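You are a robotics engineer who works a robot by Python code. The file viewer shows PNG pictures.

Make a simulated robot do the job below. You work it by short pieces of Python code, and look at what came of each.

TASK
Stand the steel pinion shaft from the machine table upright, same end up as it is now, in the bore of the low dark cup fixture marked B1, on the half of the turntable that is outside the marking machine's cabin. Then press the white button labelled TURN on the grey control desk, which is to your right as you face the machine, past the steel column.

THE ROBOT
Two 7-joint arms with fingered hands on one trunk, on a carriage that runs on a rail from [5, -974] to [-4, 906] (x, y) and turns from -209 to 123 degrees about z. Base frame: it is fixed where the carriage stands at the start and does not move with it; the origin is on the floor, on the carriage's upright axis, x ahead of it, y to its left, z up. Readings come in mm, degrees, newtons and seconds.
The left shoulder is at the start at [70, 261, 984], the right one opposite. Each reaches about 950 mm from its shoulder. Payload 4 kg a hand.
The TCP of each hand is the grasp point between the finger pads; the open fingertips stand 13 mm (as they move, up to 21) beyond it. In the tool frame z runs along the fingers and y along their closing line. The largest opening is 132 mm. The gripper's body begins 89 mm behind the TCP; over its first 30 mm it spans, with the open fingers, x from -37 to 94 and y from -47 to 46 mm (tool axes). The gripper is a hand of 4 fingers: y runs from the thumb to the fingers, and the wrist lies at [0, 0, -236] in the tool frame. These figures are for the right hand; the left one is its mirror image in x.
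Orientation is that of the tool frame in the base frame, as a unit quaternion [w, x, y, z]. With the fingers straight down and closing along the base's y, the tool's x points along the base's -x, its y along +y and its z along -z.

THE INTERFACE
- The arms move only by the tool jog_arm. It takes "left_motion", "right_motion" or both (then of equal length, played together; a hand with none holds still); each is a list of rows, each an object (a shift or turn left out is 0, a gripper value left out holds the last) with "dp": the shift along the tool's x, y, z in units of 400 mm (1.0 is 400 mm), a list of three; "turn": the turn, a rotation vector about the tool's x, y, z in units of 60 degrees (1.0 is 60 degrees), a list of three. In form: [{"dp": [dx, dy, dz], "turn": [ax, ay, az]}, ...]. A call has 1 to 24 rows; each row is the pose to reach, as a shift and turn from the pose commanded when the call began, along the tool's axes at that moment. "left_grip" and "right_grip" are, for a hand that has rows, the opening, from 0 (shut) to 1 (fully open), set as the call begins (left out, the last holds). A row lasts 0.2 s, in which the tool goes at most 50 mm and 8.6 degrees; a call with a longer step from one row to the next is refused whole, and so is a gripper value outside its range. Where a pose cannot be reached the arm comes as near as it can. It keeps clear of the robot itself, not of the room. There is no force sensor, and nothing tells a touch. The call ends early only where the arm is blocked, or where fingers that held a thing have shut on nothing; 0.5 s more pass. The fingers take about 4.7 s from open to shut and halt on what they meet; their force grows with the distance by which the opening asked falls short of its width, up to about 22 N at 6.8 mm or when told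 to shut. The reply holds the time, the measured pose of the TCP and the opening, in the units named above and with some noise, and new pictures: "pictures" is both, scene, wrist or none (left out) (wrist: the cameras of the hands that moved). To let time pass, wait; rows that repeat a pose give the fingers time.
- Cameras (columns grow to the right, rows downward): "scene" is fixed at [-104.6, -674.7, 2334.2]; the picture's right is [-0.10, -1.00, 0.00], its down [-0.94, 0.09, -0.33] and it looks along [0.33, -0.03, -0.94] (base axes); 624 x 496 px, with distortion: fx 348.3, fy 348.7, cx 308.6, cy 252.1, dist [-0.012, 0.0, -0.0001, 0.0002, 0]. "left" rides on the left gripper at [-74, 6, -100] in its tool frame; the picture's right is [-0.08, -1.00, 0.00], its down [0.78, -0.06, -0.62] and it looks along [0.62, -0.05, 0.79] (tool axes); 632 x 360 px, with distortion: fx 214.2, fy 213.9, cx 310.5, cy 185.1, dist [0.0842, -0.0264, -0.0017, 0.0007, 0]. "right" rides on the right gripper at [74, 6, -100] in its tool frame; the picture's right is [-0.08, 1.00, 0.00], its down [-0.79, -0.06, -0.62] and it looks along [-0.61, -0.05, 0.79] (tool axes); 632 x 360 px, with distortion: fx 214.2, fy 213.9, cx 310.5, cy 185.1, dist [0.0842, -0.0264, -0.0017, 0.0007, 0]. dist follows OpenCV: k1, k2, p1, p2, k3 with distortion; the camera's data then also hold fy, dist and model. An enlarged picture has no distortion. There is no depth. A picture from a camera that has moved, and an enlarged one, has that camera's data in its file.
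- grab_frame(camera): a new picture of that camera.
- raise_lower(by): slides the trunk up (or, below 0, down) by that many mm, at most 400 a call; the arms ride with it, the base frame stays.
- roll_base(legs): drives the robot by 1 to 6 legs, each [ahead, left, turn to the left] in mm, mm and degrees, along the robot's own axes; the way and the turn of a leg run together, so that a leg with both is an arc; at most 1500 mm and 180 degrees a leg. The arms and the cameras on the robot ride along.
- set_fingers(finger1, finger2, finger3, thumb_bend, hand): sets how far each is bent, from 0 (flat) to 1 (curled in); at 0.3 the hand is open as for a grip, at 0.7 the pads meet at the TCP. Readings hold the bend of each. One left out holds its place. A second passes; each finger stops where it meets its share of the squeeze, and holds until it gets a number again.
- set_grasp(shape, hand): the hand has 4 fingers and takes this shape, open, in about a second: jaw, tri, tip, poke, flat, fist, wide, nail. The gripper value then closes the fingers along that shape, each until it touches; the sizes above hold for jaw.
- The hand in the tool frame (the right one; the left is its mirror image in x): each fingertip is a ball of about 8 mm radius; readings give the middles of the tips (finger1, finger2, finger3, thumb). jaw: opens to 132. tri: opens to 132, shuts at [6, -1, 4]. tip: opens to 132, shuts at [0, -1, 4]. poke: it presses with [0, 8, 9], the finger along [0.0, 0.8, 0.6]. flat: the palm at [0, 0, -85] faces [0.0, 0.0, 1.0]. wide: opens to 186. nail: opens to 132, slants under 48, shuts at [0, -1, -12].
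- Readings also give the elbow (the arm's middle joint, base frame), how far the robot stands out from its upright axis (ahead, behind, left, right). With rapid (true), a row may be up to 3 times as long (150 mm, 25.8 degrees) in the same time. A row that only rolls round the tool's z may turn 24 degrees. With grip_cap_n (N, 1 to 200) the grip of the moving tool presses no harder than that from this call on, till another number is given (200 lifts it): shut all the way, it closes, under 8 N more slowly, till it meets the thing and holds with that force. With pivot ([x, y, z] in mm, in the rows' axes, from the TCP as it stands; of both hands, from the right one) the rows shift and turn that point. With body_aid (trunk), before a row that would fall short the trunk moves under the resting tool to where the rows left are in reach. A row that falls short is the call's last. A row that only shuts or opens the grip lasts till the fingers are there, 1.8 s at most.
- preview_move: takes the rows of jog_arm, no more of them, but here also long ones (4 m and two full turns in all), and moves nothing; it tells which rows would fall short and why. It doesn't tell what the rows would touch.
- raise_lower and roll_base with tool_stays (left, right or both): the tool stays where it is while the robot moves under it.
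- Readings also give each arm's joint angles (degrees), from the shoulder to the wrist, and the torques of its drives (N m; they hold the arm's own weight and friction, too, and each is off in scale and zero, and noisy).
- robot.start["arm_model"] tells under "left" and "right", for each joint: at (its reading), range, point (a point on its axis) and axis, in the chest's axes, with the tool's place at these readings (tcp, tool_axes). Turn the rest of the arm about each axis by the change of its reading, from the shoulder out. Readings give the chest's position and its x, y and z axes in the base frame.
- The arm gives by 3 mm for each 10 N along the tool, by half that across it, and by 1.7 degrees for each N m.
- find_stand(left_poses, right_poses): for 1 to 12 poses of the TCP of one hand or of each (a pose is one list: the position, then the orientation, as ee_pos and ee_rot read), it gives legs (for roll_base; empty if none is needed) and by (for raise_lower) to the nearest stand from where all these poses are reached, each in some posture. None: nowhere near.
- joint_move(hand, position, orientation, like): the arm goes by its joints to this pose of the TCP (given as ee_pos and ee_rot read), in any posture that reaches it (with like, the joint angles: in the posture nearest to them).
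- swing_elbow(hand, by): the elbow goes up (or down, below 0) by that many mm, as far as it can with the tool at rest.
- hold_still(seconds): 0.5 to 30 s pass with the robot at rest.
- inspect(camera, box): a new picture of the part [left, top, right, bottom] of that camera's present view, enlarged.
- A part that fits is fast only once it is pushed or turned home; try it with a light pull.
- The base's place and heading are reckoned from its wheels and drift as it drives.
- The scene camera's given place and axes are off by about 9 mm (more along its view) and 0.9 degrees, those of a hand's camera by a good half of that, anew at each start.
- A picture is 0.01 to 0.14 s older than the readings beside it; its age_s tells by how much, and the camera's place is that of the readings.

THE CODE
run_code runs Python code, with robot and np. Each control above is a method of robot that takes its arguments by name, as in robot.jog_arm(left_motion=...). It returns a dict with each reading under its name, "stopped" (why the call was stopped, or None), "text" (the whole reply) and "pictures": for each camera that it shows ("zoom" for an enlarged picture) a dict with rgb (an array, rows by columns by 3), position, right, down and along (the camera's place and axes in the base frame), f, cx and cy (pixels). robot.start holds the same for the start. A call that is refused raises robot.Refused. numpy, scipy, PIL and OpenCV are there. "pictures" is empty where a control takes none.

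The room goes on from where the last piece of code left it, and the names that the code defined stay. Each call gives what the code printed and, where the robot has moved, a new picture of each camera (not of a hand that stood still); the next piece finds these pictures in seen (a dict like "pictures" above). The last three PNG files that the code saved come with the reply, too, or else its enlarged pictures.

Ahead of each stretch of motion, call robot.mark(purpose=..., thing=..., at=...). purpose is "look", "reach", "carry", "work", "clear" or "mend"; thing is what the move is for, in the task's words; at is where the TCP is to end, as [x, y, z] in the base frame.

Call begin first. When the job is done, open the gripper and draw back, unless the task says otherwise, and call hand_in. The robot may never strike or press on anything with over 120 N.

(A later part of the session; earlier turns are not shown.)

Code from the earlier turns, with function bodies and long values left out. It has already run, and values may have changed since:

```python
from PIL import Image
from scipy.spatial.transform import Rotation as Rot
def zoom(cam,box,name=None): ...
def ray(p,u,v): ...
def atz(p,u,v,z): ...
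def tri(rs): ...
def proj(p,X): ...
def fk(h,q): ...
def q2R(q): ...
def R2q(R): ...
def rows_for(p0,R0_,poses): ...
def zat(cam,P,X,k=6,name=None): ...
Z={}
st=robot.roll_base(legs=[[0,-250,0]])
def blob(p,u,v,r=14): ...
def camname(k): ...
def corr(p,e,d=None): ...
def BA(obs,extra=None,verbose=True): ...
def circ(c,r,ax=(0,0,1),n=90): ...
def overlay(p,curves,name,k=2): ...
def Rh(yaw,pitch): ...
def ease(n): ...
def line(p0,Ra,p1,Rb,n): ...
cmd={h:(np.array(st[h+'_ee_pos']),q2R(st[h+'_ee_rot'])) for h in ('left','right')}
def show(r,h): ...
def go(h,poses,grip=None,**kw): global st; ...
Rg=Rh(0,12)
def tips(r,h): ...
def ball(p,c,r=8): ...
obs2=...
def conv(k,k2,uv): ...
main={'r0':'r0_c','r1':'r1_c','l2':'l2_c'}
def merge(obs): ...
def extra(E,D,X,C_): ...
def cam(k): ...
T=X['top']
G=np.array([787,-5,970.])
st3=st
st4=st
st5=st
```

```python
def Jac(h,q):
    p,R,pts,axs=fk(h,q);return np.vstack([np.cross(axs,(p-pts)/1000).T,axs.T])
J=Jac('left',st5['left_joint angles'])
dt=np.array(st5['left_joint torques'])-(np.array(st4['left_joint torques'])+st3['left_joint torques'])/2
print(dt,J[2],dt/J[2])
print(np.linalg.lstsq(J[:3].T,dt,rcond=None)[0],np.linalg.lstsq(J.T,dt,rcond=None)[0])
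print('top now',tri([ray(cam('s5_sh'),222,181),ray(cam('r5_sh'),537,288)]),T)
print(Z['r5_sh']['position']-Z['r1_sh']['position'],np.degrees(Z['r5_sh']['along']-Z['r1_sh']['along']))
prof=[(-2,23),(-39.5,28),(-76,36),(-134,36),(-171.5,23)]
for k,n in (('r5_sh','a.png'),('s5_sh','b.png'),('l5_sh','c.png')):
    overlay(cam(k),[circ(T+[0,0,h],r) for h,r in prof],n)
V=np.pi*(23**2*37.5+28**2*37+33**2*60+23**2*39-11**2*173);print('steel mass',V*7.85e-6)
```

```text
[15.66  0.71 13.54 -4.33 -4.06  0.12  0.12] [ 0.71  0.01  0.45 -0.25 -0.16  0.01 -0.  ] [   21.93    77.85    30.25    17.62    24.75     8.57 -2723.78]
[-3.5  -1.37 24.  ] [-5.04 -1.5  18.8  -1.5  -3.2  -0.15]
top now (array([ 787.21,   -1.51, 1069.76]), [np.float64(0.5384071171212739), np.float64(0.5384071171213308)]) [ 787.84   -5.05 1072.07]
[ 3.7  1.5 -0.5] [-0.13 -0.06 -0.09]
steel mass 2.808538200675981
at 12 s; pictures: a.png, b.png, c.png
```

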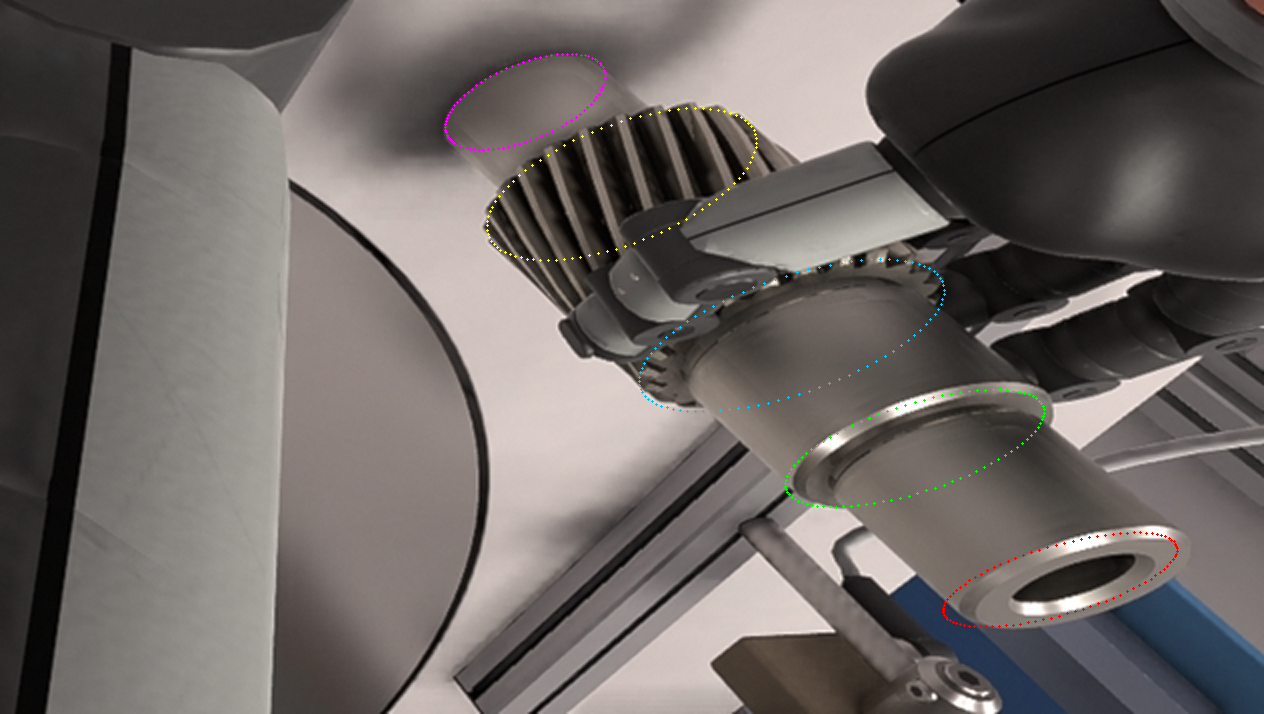

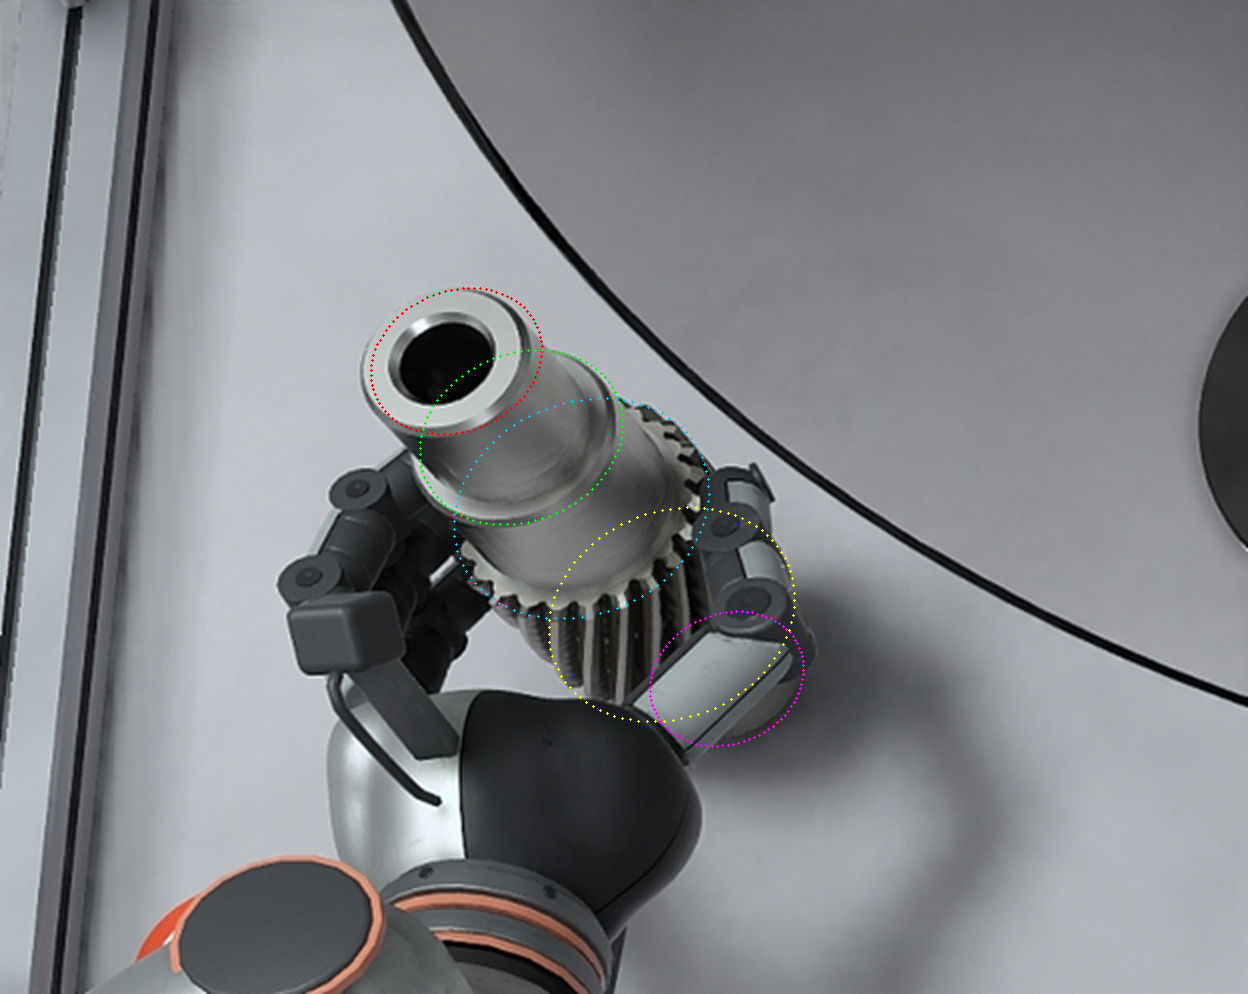

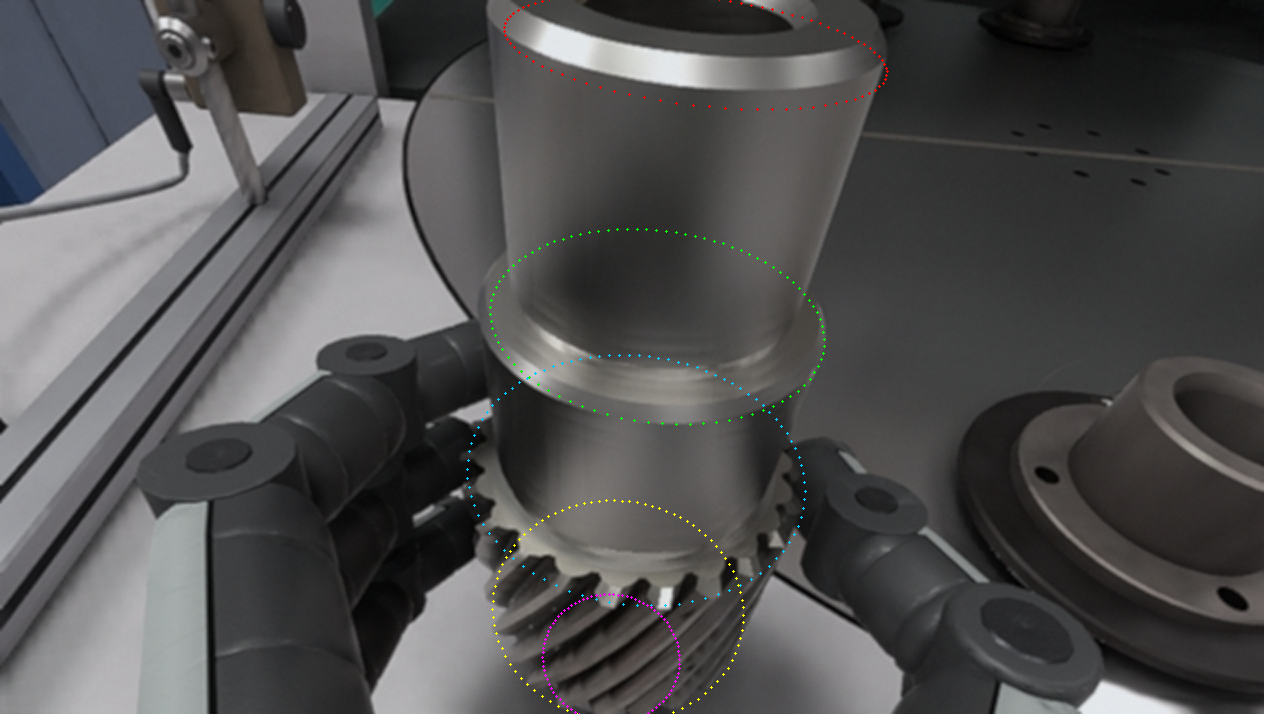

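```python
def intool(k,r,uv,x):
    o,d=ray(cam(k),*uv);R=q2R(r['left_ee_rot']);o=R.T@(o-r['left_ee_pos']);d=R.T@d;return o+d*(x-o[0])/d[0]
print('f1 DIP/PIP .52',intool('l4_sh',st4,(168,175),-33),intool('l4_sh',st4,(98,229),-34))
print('f1 DIP/PIP .56',intool('l5_sh',st5,(183,176),-33),intool('l5_sh',st5,(109,227),-34))
print('th DIP/PIP .50',intool('l4_sh',st4,(437,249),-10),intool('l4_sh',st4,(512,314),-11))
robot.mark(purpose='mend',thing='steel pinion shaft',at=[786,-5,929])
st=robot.set_fingers(finger1=0.42,finger2=0.42,finger3=0.05,thumb_bend=0.41,hand='left');show(st,'left');st6=st
Z['s6_sh']=zoom('scene',[105,140,185,204],'a.png')
Z['r6_sh']=zoom('right',[510,200,632,300],'b.png')
Z['l6_sh']=zoom('left',[0,0,632,360],'c.png')
```

```text
f1 DIP/PIP .52 [-33.    49.15 -15.88] [-34.    52.88 -48.74]
f1 DIP/PIP .56 [-33.    44.8  -15.18] [-34.    51.64 -47.74]
th DIP/PIP .50 [-10.   -47.31 -15.3 ] [-11.   -59.39 -47.21]
stopped None t 13.8
ee_pos [787.2, -3.3, 991.3]
ee_rot [0.629, -0.003, 0.777, 0.0]
width 99.1
bend [0.42, 0.42, 0.17, 0.41]
fingertips [[-21.9, 53.9, 4.8], [0.0, 53.9, 5.0], [23.2, 87.6, -3.7], [0.4, -57.8, 2.1]]
joint angles [125.7, 37.8, -122.3, 97.2, -146.7, 48.0, 4.0]
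joint torques [25.65, -1.43, 11.88, -3.71, -1.2, 0.06, -0.23]
elbow [332.8, 219.2, 1151.5]
chest [0.9, -248.6, 983.8] err [ 0.2  1.7 -0.7] [-0.22  0.02  0.27]
at 14 s; pictures: scene, left, a.png, b.png, c.png
```

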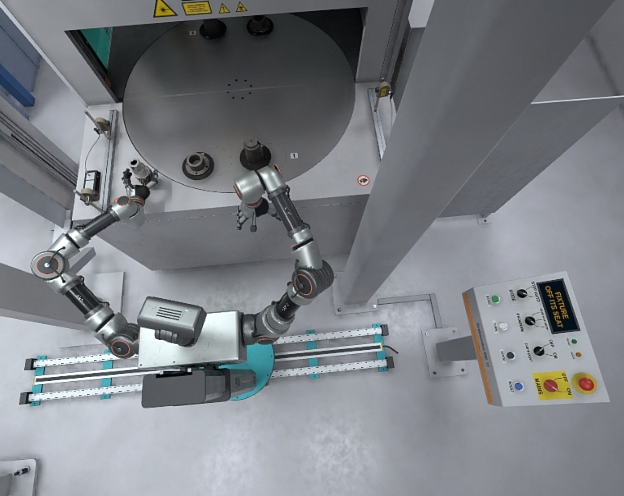

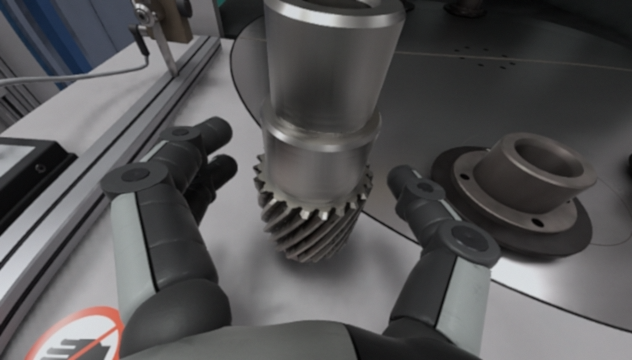

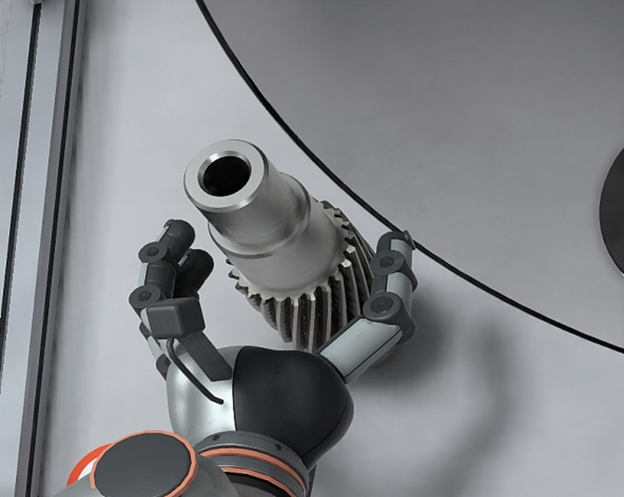

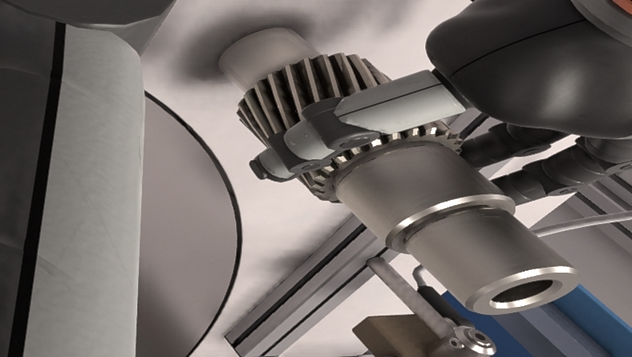

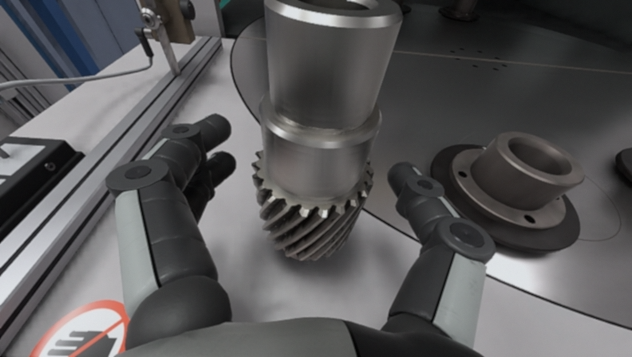

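```python
Z['l6_cup']=zoom('left',[425,115,632,260],'a.png')
Z['l6_c']=zoom('left',[432,24,537,84],'b.png')
Z['r6_lo']=zoom('right',[520,196,590,260])
print(robot.grab_frame(camera='left')['text'])
T6=tri([ray(cam('s6_sh'),224.3,175),ray(cam('r6_sh'),521,290)]);print(T6)
overlay(cam('r6_lo'),[circ(T6[0]+[0,0,h],r) for h,r in prof],'c.png')
```

```text
taken
(array([ 790.67,   -3.33, 1070.91]), [np.float64(0.04520874416184286), np.float64(0.04520874416224844)])
at 14 s; pictures: a.png, b.png, c.png
```

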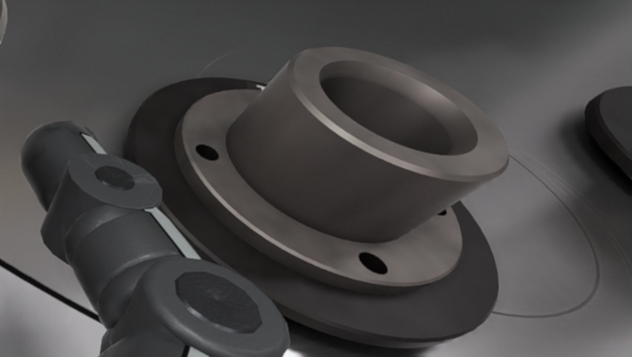

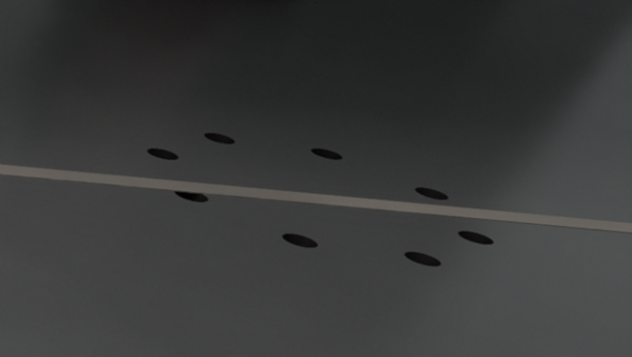

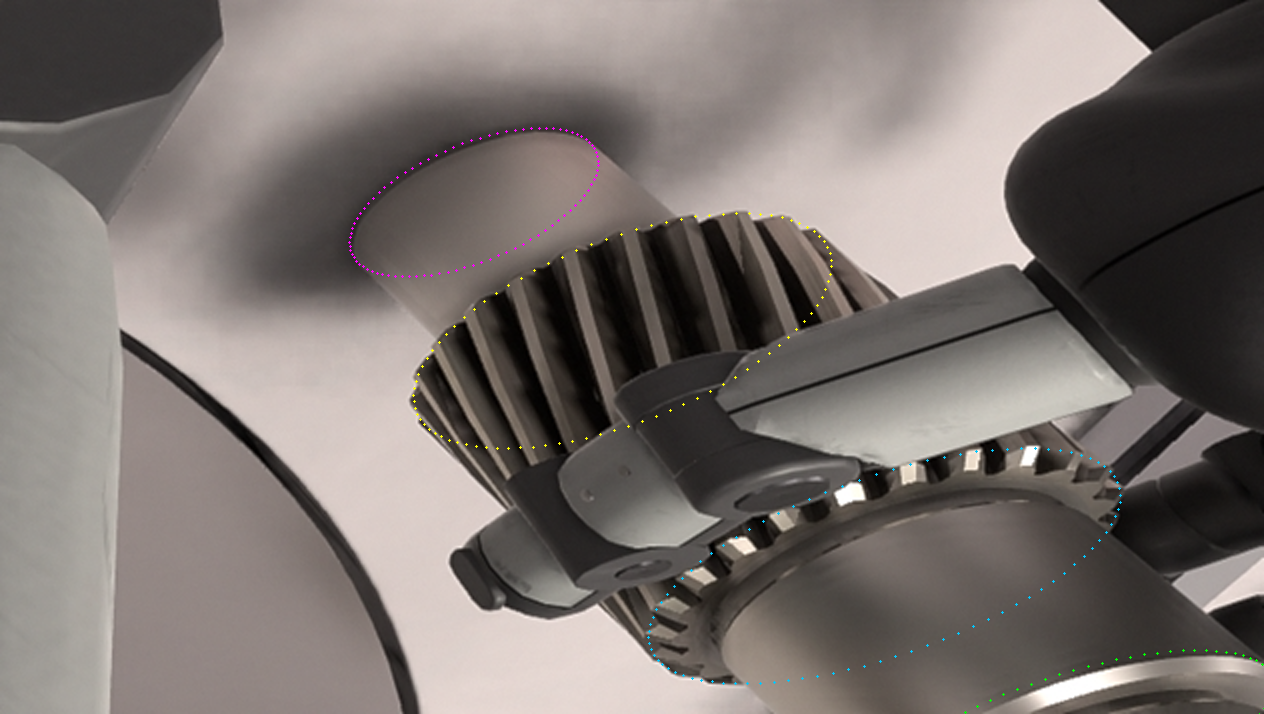

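```python
main.update(l3='l3_c',l6='l6_c',r6='r6_lo')
h3=[(324,213),(451,232),(504,212),(456,170),(346,132),(236,115),(178,130)]
h6=[(300,240),(422,259),(476,238),(431,193),(326,154),(220,138),(163,154)]
obs3=obs2+[('h%d'%i,'l3_c',blob(Z['l3_c'],*h3[i],22),1.) for i in range(7)]+[('h%d'%i,'l6_c',blob(Z['l6_c'],*h6[i],22),1.) for i in range(7)]
obs3+=[('c2','l3_cup',blob(Z['l3_cup'],426,256,20),.7),('c3','l3_cup',blob(Z['l3_cup'],240,142,16),.7),('c2','l6_cup',blob(Z['l6_cup'],373,263,20),.7),('c3','l6_cup',blob(Z['l6_cup'],207,152,16),.7),
 ('top6','s6_sh',(224.3,175),1),('top6','r6_sh',(521,290),2)]
tp6=tips(st6,'left');tp3=tips(st3,'left')
def axis_res(p,pairs,P,s=.4):
    r=[]
    for ul,ur in pairs:
        o,d1=ray(p,*ul);d2=ray(p,*ur)[1]
        az=(np.arctan2(d1[1],d1[0])+np.arctan2(d2[1],d2[0]))/2;v=P-o
        r.append(np.array([(v[1]*np.cos(az)-v[0]*np.sin(az))/s]))
    return r
def extra3(E,D,X,C_):
    c=lambda k:corr(Z[k],E[camname(k)],D.get(main.get(k[:2],k)))
    r=extra(E,D,X,C_)
    r.append((proj(c('r6_lo'),tp6[3])[0]-(265,280))/5)
    r.append((proj(c('s6_sh'),tp6[3])[0]-(394,246))/2.5);r.append((proj(c('s6_sh'),tp6[0])[0]-(178,235))/2.5)
    r.append((proj(c('s3_sh'),tp3[3])[0]-(413,266))/2.5);r.append((proj(c('s3_sh'),tp3[0])[0]-(192,256))/2.5)
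    r+=axis_res(c('l6_sh'),[((266,50),(394,62))],X['top6'])
    r.append(np.array([(X['top6'][2]-X['top'][2])/.2,(X['c3'][2]-X['c2'][2])/.3]))
    return r
E,D,X=BA(merge(obs3),extra3)
print(D)
for k,n in (('r6_lo','a.png'),('l6_sh','b.png')):
    overlay(cam(k),[circ(X['top6']+[0,0,h],r) for h,r in prof]+[ball(cam(k),t) for t in tp6],n)
C=X['C'];overlay(cam('l6_cup'),[circ(C,26.5),circ(C-[0,0,2],38),circ(C-[0,0,8],23.5)],'c.png')
```

```text
cost 17.004016591356407 {'scene': array([-3.75,  0.33,  9.03, -0.15, -0.47, -0.36]), 'right': array([-1.19, -3.04, -6.61, -0.19,  0.2 ,  0.38]), 'left': array([ 0.15,  2.16, -9.35,  0.16, -0.11, -0.  ])}
A [ 881.38 -495.05 1030.87] [2.41 1.31 1.67]
C [ 857.12 -224.1   962.24] [1.4  0.82 1.22]
c1 [ 842.45 -268.24  921.23] [1.48 0.89 1.24]
c2 [ 811.15 -220.45  921.21] [1.27 0.78 1.21]
c3 [ 865.69 -177.36  921.11] [1.35 0.77 1.21]
h0 [1254.73 -394.64  898.22] [3.22 1.66 1.97]
h1 [1247.6  -441.76  898.27] [3.23 1.74 1.94]
h2 [1275.92 -479.95  898.23] [3.44 1.86 1.99]
h3 [1322.91 -486.96  898.18] [3.69 1.95 2.03]
h4 [1361.31 -458.6   898.14] [3.85 1.95 2.04]
h5 [1368.37 -411.5   898.13] [3.82 1.88 2.02]
h6 [1339.82 -373.22  898.23] [3.62 1.77 1.98]
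rod [ 653.1   201.12 1113.09] [1.07 1.62 2.44]
top [ 787.3    -5.03 1073.06] [1.26 0.64 1.12]
top6 [ 789.09   -4.53 1073.08] [1.11 0.75 1.11]
[('C', 'l2_c', [-0.3, -1.5])]
{'l0_rod': array([-0.  ,  0.01,  0.  ,  0.  ,  0.  ,  0.  ]), 'l2_c': array([ 0.04,  0.1 ,  0.31,  0.  , -0.06,  0.05]), 'l3_c': array([-0.3 ,  0.24, -0.24, -0.  , -0.01, -0.02]), 'l6_c': array([-0.01, -0.35,  0.08,  0.01,  0.06, -0.02]), 'r0_c': array([-0.27, -0.03, -0.24, -0.  ,  0.01, -0.02]), 'r1_c': array([-0.01, -0.06,  0.17,  0.01, -0.01,  0.01]), 'r6_lo': array([ 0.03,  0.05,  0.12,  0.02, -0.01,  0.  ])}
at 14 s; pictures: a.png, b.png, c.png
```

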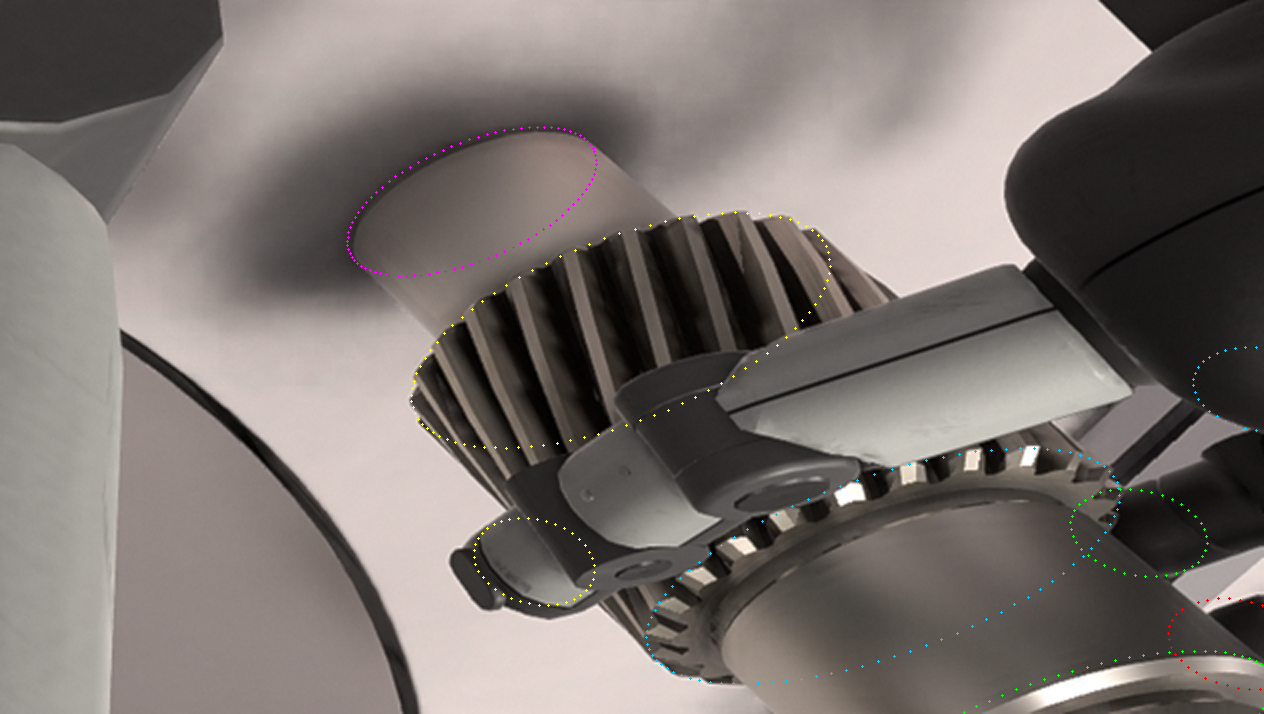

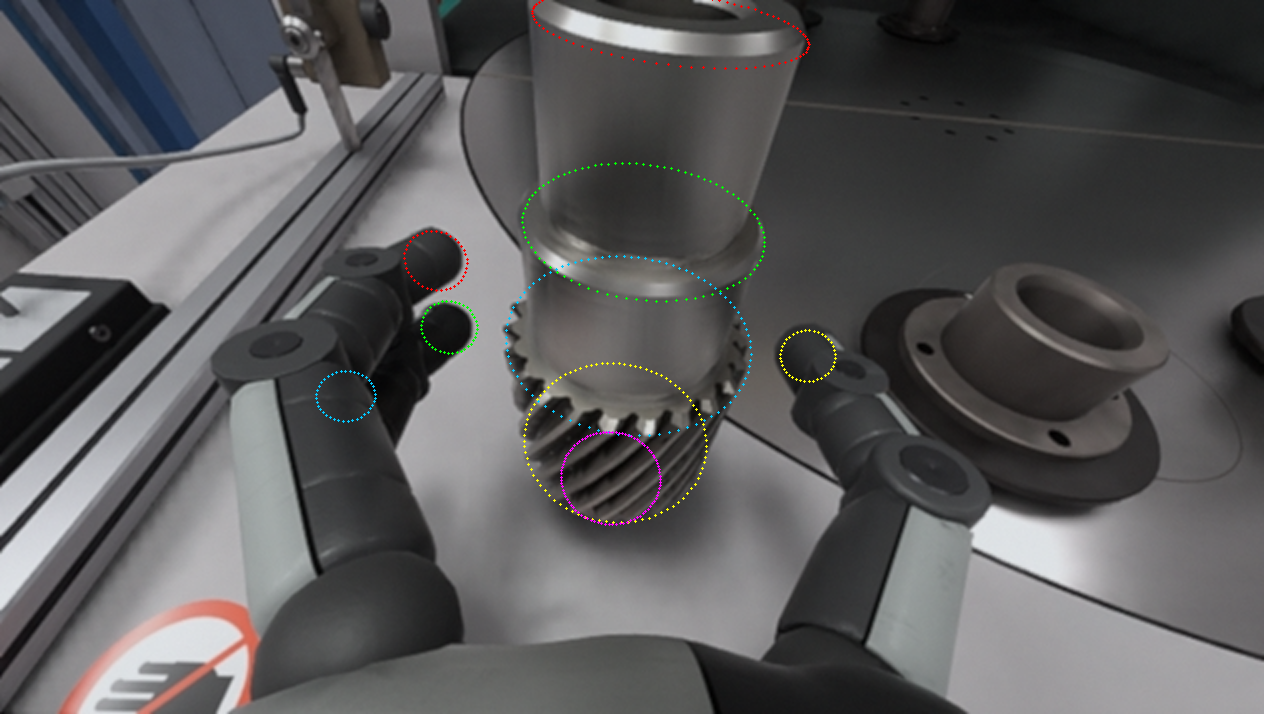

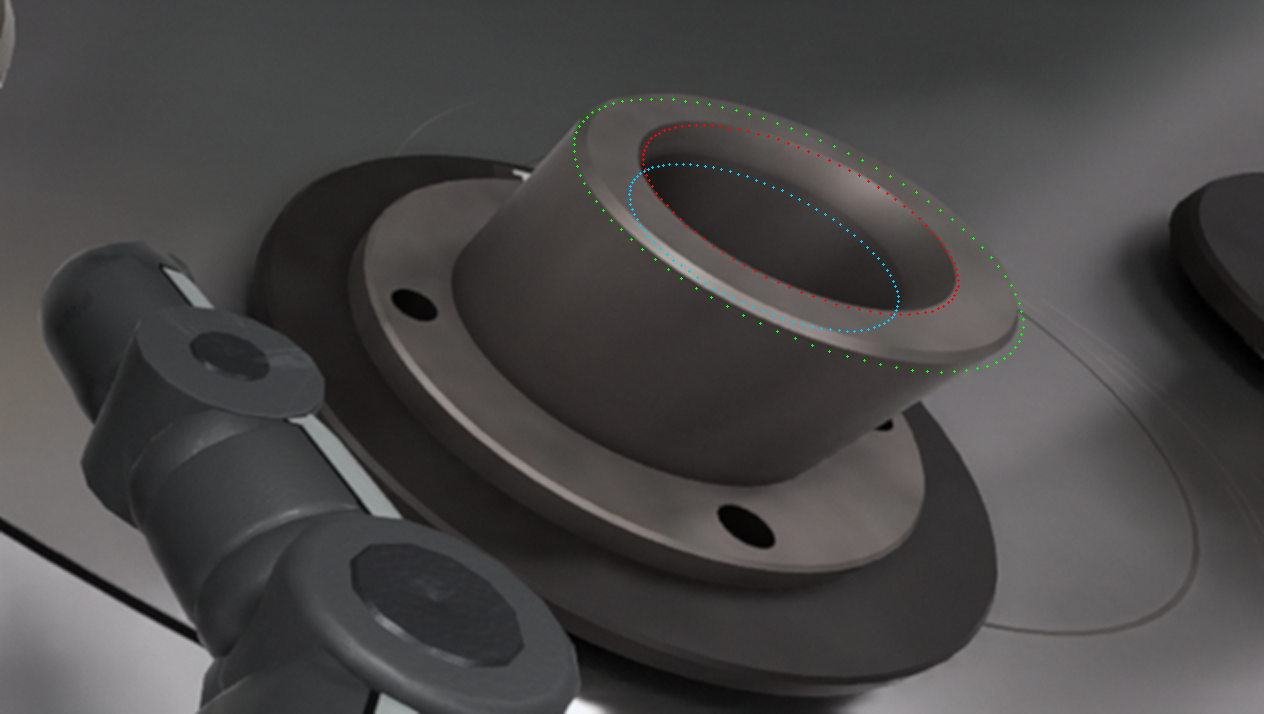

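```python
def Rh2(yaw,pitch,roll): return Rot.from_euler('z',yaw,degrees=True).as_matrix()@Rot.from_euler('x',roll,degrees=True).as_matrix()@Rh(0,pitch)
G2=np.array([794,-5.2,928.]);Rg2=Rh2(0,20,2.5)
robot.mark(purpose='mend',thing='steel pinion shaft',at=G2.tolist())
go('left',line(*cmd['left'],G2,Rg2,7));st7=st
Z['s7_sh']=zoom('scene',[105,140,185,204],'a.png')
Z['r7_lo']=zoom('right',[515,186,585,250])
overlay(cam('r7_lo'),[circ(X['top6']+[0,0,h],r) for h,r in prof]+[ball(cam('r7_lo'),t) for t in tips(st,'left')],'b.png')
print(tips(st,'left'))
```

```text
stopped None t 15.7
ee_pos [795.3, -3.1, 926.3]
ee_rot [0.575, 0.012, 0.818, 0.018]
width 99.0
bend [0.42, 0.42, 0.05, 0.42]
fingertips [[-21.9, 53.9, 4.8], [0.0, 53.9, 5.0], [22.7, 99.2, -8.4], [0.4, -56.8, 2.8]]
joint angles [122.3, 35.1, -124.9, 93.0, -140.7, 45.3, -1.2]
joint torques [28.54, -0.66, 12.96, -3.65, -0.83, -0.04, -0.24]
elbow [348.5, 207.0, 1139.0]
chest [1.3, -247.8, 983.3] err [ 1.3  2.1 -1.7] [-0.02 -0.21  0.05]
[[807.17  49.94 947.59]
 [799.95  50.83 926.94]
 [779.6   96.79 912.09]
 [797.86 -59.79 922.52]]
at 16 s; pictures: scene, left, a.png, b.png
```

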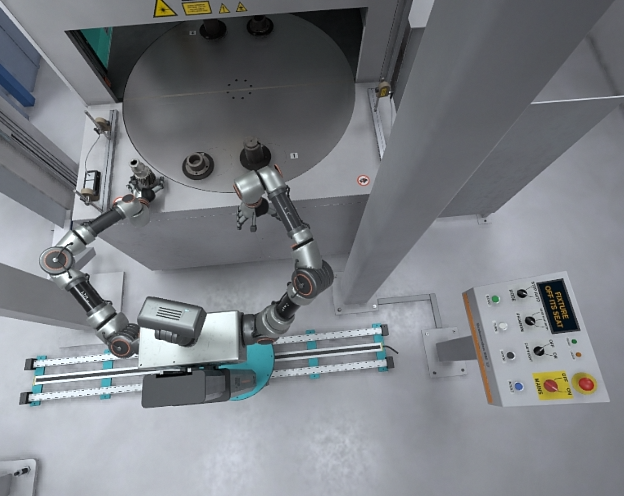

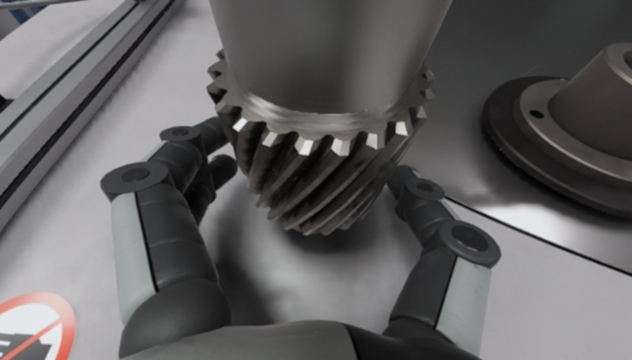

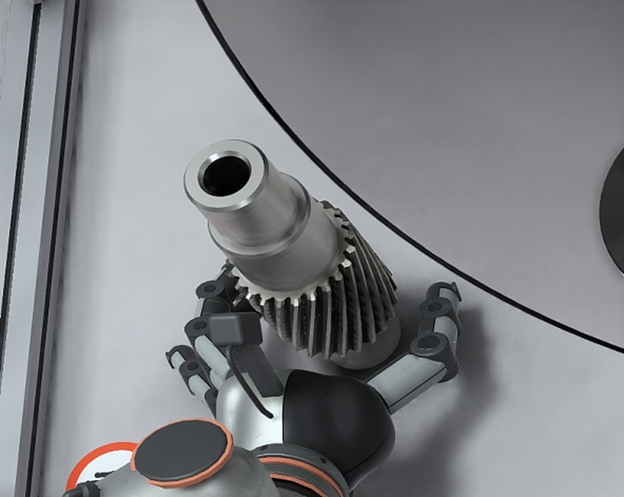

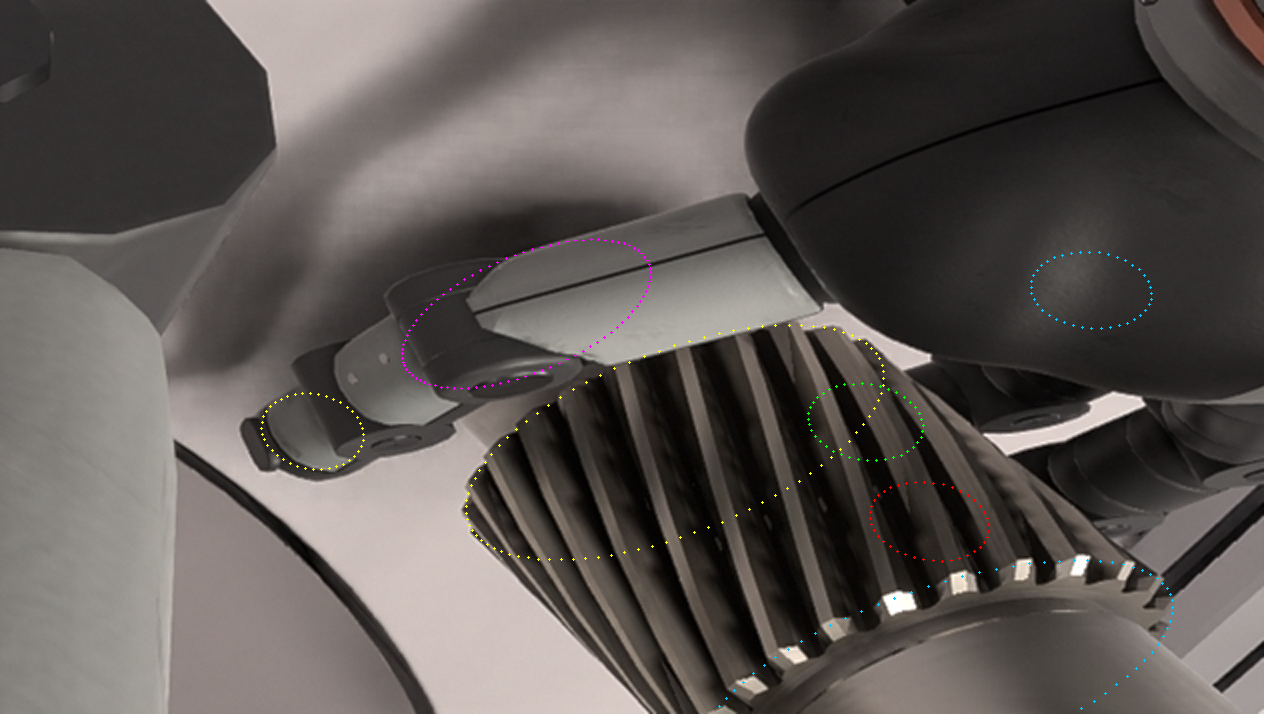

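```python
st=robot.set_fingers(finger1=0.55,finger2=0.7,thumb_bend=0.7,hand='left');show(st,'left')
st=robot.hold_still(seconds=1.0);show(st,'left');st8=st
Z['s8_sh']=zoom('scene',[105,140,185,204],'a.png')
Z['r8_lo']=zoom('right',[515,186,585,250])
Z['l8_sh']=zoom('left',[85,0,545,262])
overlay(cam('r8_lo'),[circ(X['top6']+[0,0,h],r) for h,r in prof]+[ball(cam('r8_lo'),t) for t in tips(st,'left')],'b.png')
print(tips(st,'left')-X['top6']*[1,1,0])
```

```text
stopped None t 17.0
ee_pos [795.6, -6.2, 924.3]
ee_rot [0.575, 0.015, 0.817, 0.021]
width 54.5
bend [0.51, 0.57, 0.05, 0.63]
fingertips [[-23.1, 40.0, 6.5], [0.0, 29.3, 7.9], [22.7, 99.2, -8.4], [0.5, -27.4, 6.1]]
joint angles [122.1, 34.9, -125.0, 93.1, -141.1, 45.7, -1.1]
joint torques [33.09, 1.55, 14.24, -6.76, -1.71, 0.91, -0.03]
elbow [354.3, 203.7, 1138.2]
chest [1.3, -248.4, 983.0] err [ 1.6 -1.  -3.7] [ 0.46 -0.27 -0.03]
stopped None t 18.0
ee_pos [795.6, -5.9, 924.3]
ee_rot [0.576, 0.014, 0.817, 0.019]
width 53.8
bend [0.51, 0.57, 0.05, 0.63]
fingertips [[-23.1, 40.0, 6.5], [-0.4, 27.7, 8.9], [22.7, 99.2, -8.4], [0.2, -24.1, 5.8]]
joint angles [121.9, 35.0, -124.8, 93.1, -141.2, 45.5, -0.8]
joint torques [32.73, 2.39, 13.46, -6.5, -1.97, 1.15, -0.21]
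elbow [350.1, 203.3, 1136.4]
chest [1.4, -248.5, 983.0] err [ 1.6 -0.7 -3.7] [ 0.2  -0.37 -0.07]
[[ 20.43  37.64 945.74]
 [ 15.05  26.41 923.  ]
 [ -8.93  98.61 910.44]
 [ 11.88 -25.35 921.03]]
at 18 s; pictures: scene, left, a.png, b.png
```

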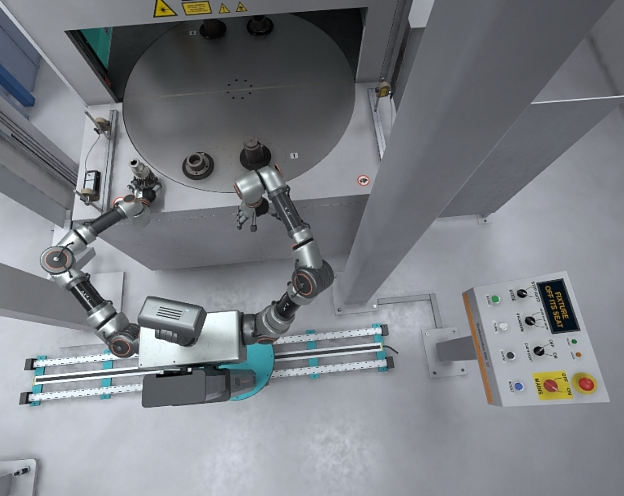

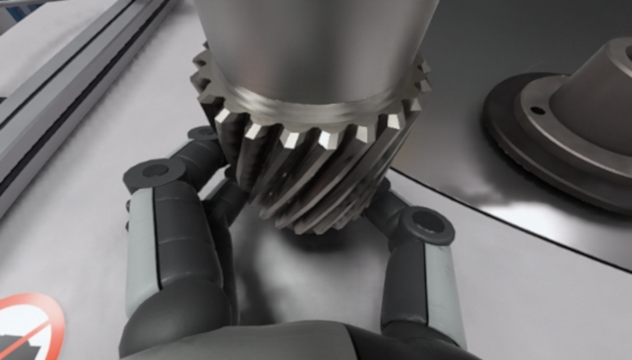

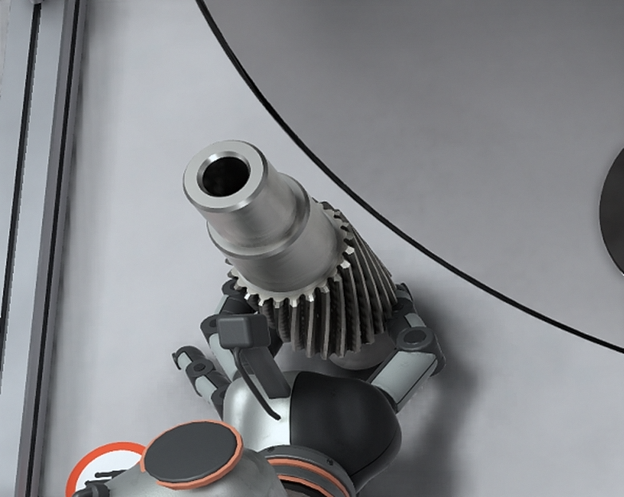

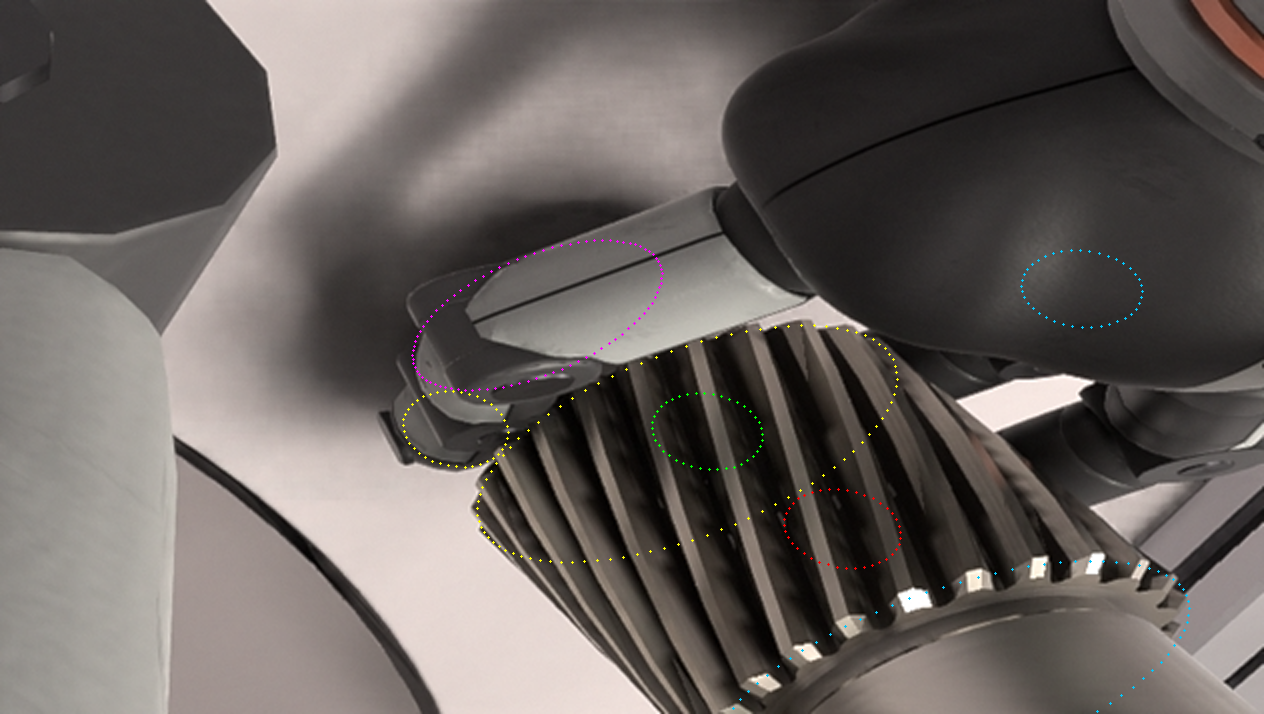

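```python
P=G2+[0,-1,16]
robot.mark(purpose='carry',thing='steel pinion shaft',at=P.tolist())
go('left',line(*cmd['left'],P,Rg2,5));st9=st
Z['s9_sh']=zoom('scene',[105,140,185,204])
Z['r9_sh']=zoom('right',[510,200,632,300])
Z['l9_sh']=zoom('left',[85,0,545,262])
dT=np.array(st9['left_ee_pos'])-st8['left_ee_pos'];print(dT)
for k,n in (('s9_sh','a.png'),('r9_sh','b.png')):
    overlay(cam(k),[circ(X['top6']+dT+[0,0,h],r) for h,r in prof],n)
Image.fromarray(np.vstack([Z['l8_sh']['rgb'],Z['l9_sh']['rgb']])).save('c.png')
```

```text
stopped None t 19.4
ee_pos [794.4, -4.3, 946.3]
ee_rot [0.572, 0.011, 0.82, 0.017]
width 40.5
bend [0.54, 0.59, 0.05, 0.66]
fingertips [[-22.3, 34.0, 4.5], [0.2, 25.4, 9.4], [22.7, 99.2, -8.4], [0.5, -16.9, 3.5]]
joint angles [124.1, 35.2, -124.8, 92.1, -137.0, 44.7, -4.2]
joint torques [40.89, -0.39, 22.22, -8.0, -4.09, -0.16, -0.36]
elbow [344.9, 207.0, 1145.7]
chest [1.3, -247.9, 983.2] err [0.4 1.9 2.3] [-0.18  0.2   0.09]
[-1.2  1.6 22. ]
at 19 s; pictures: scene, left, a.png, b.png, c.png
```

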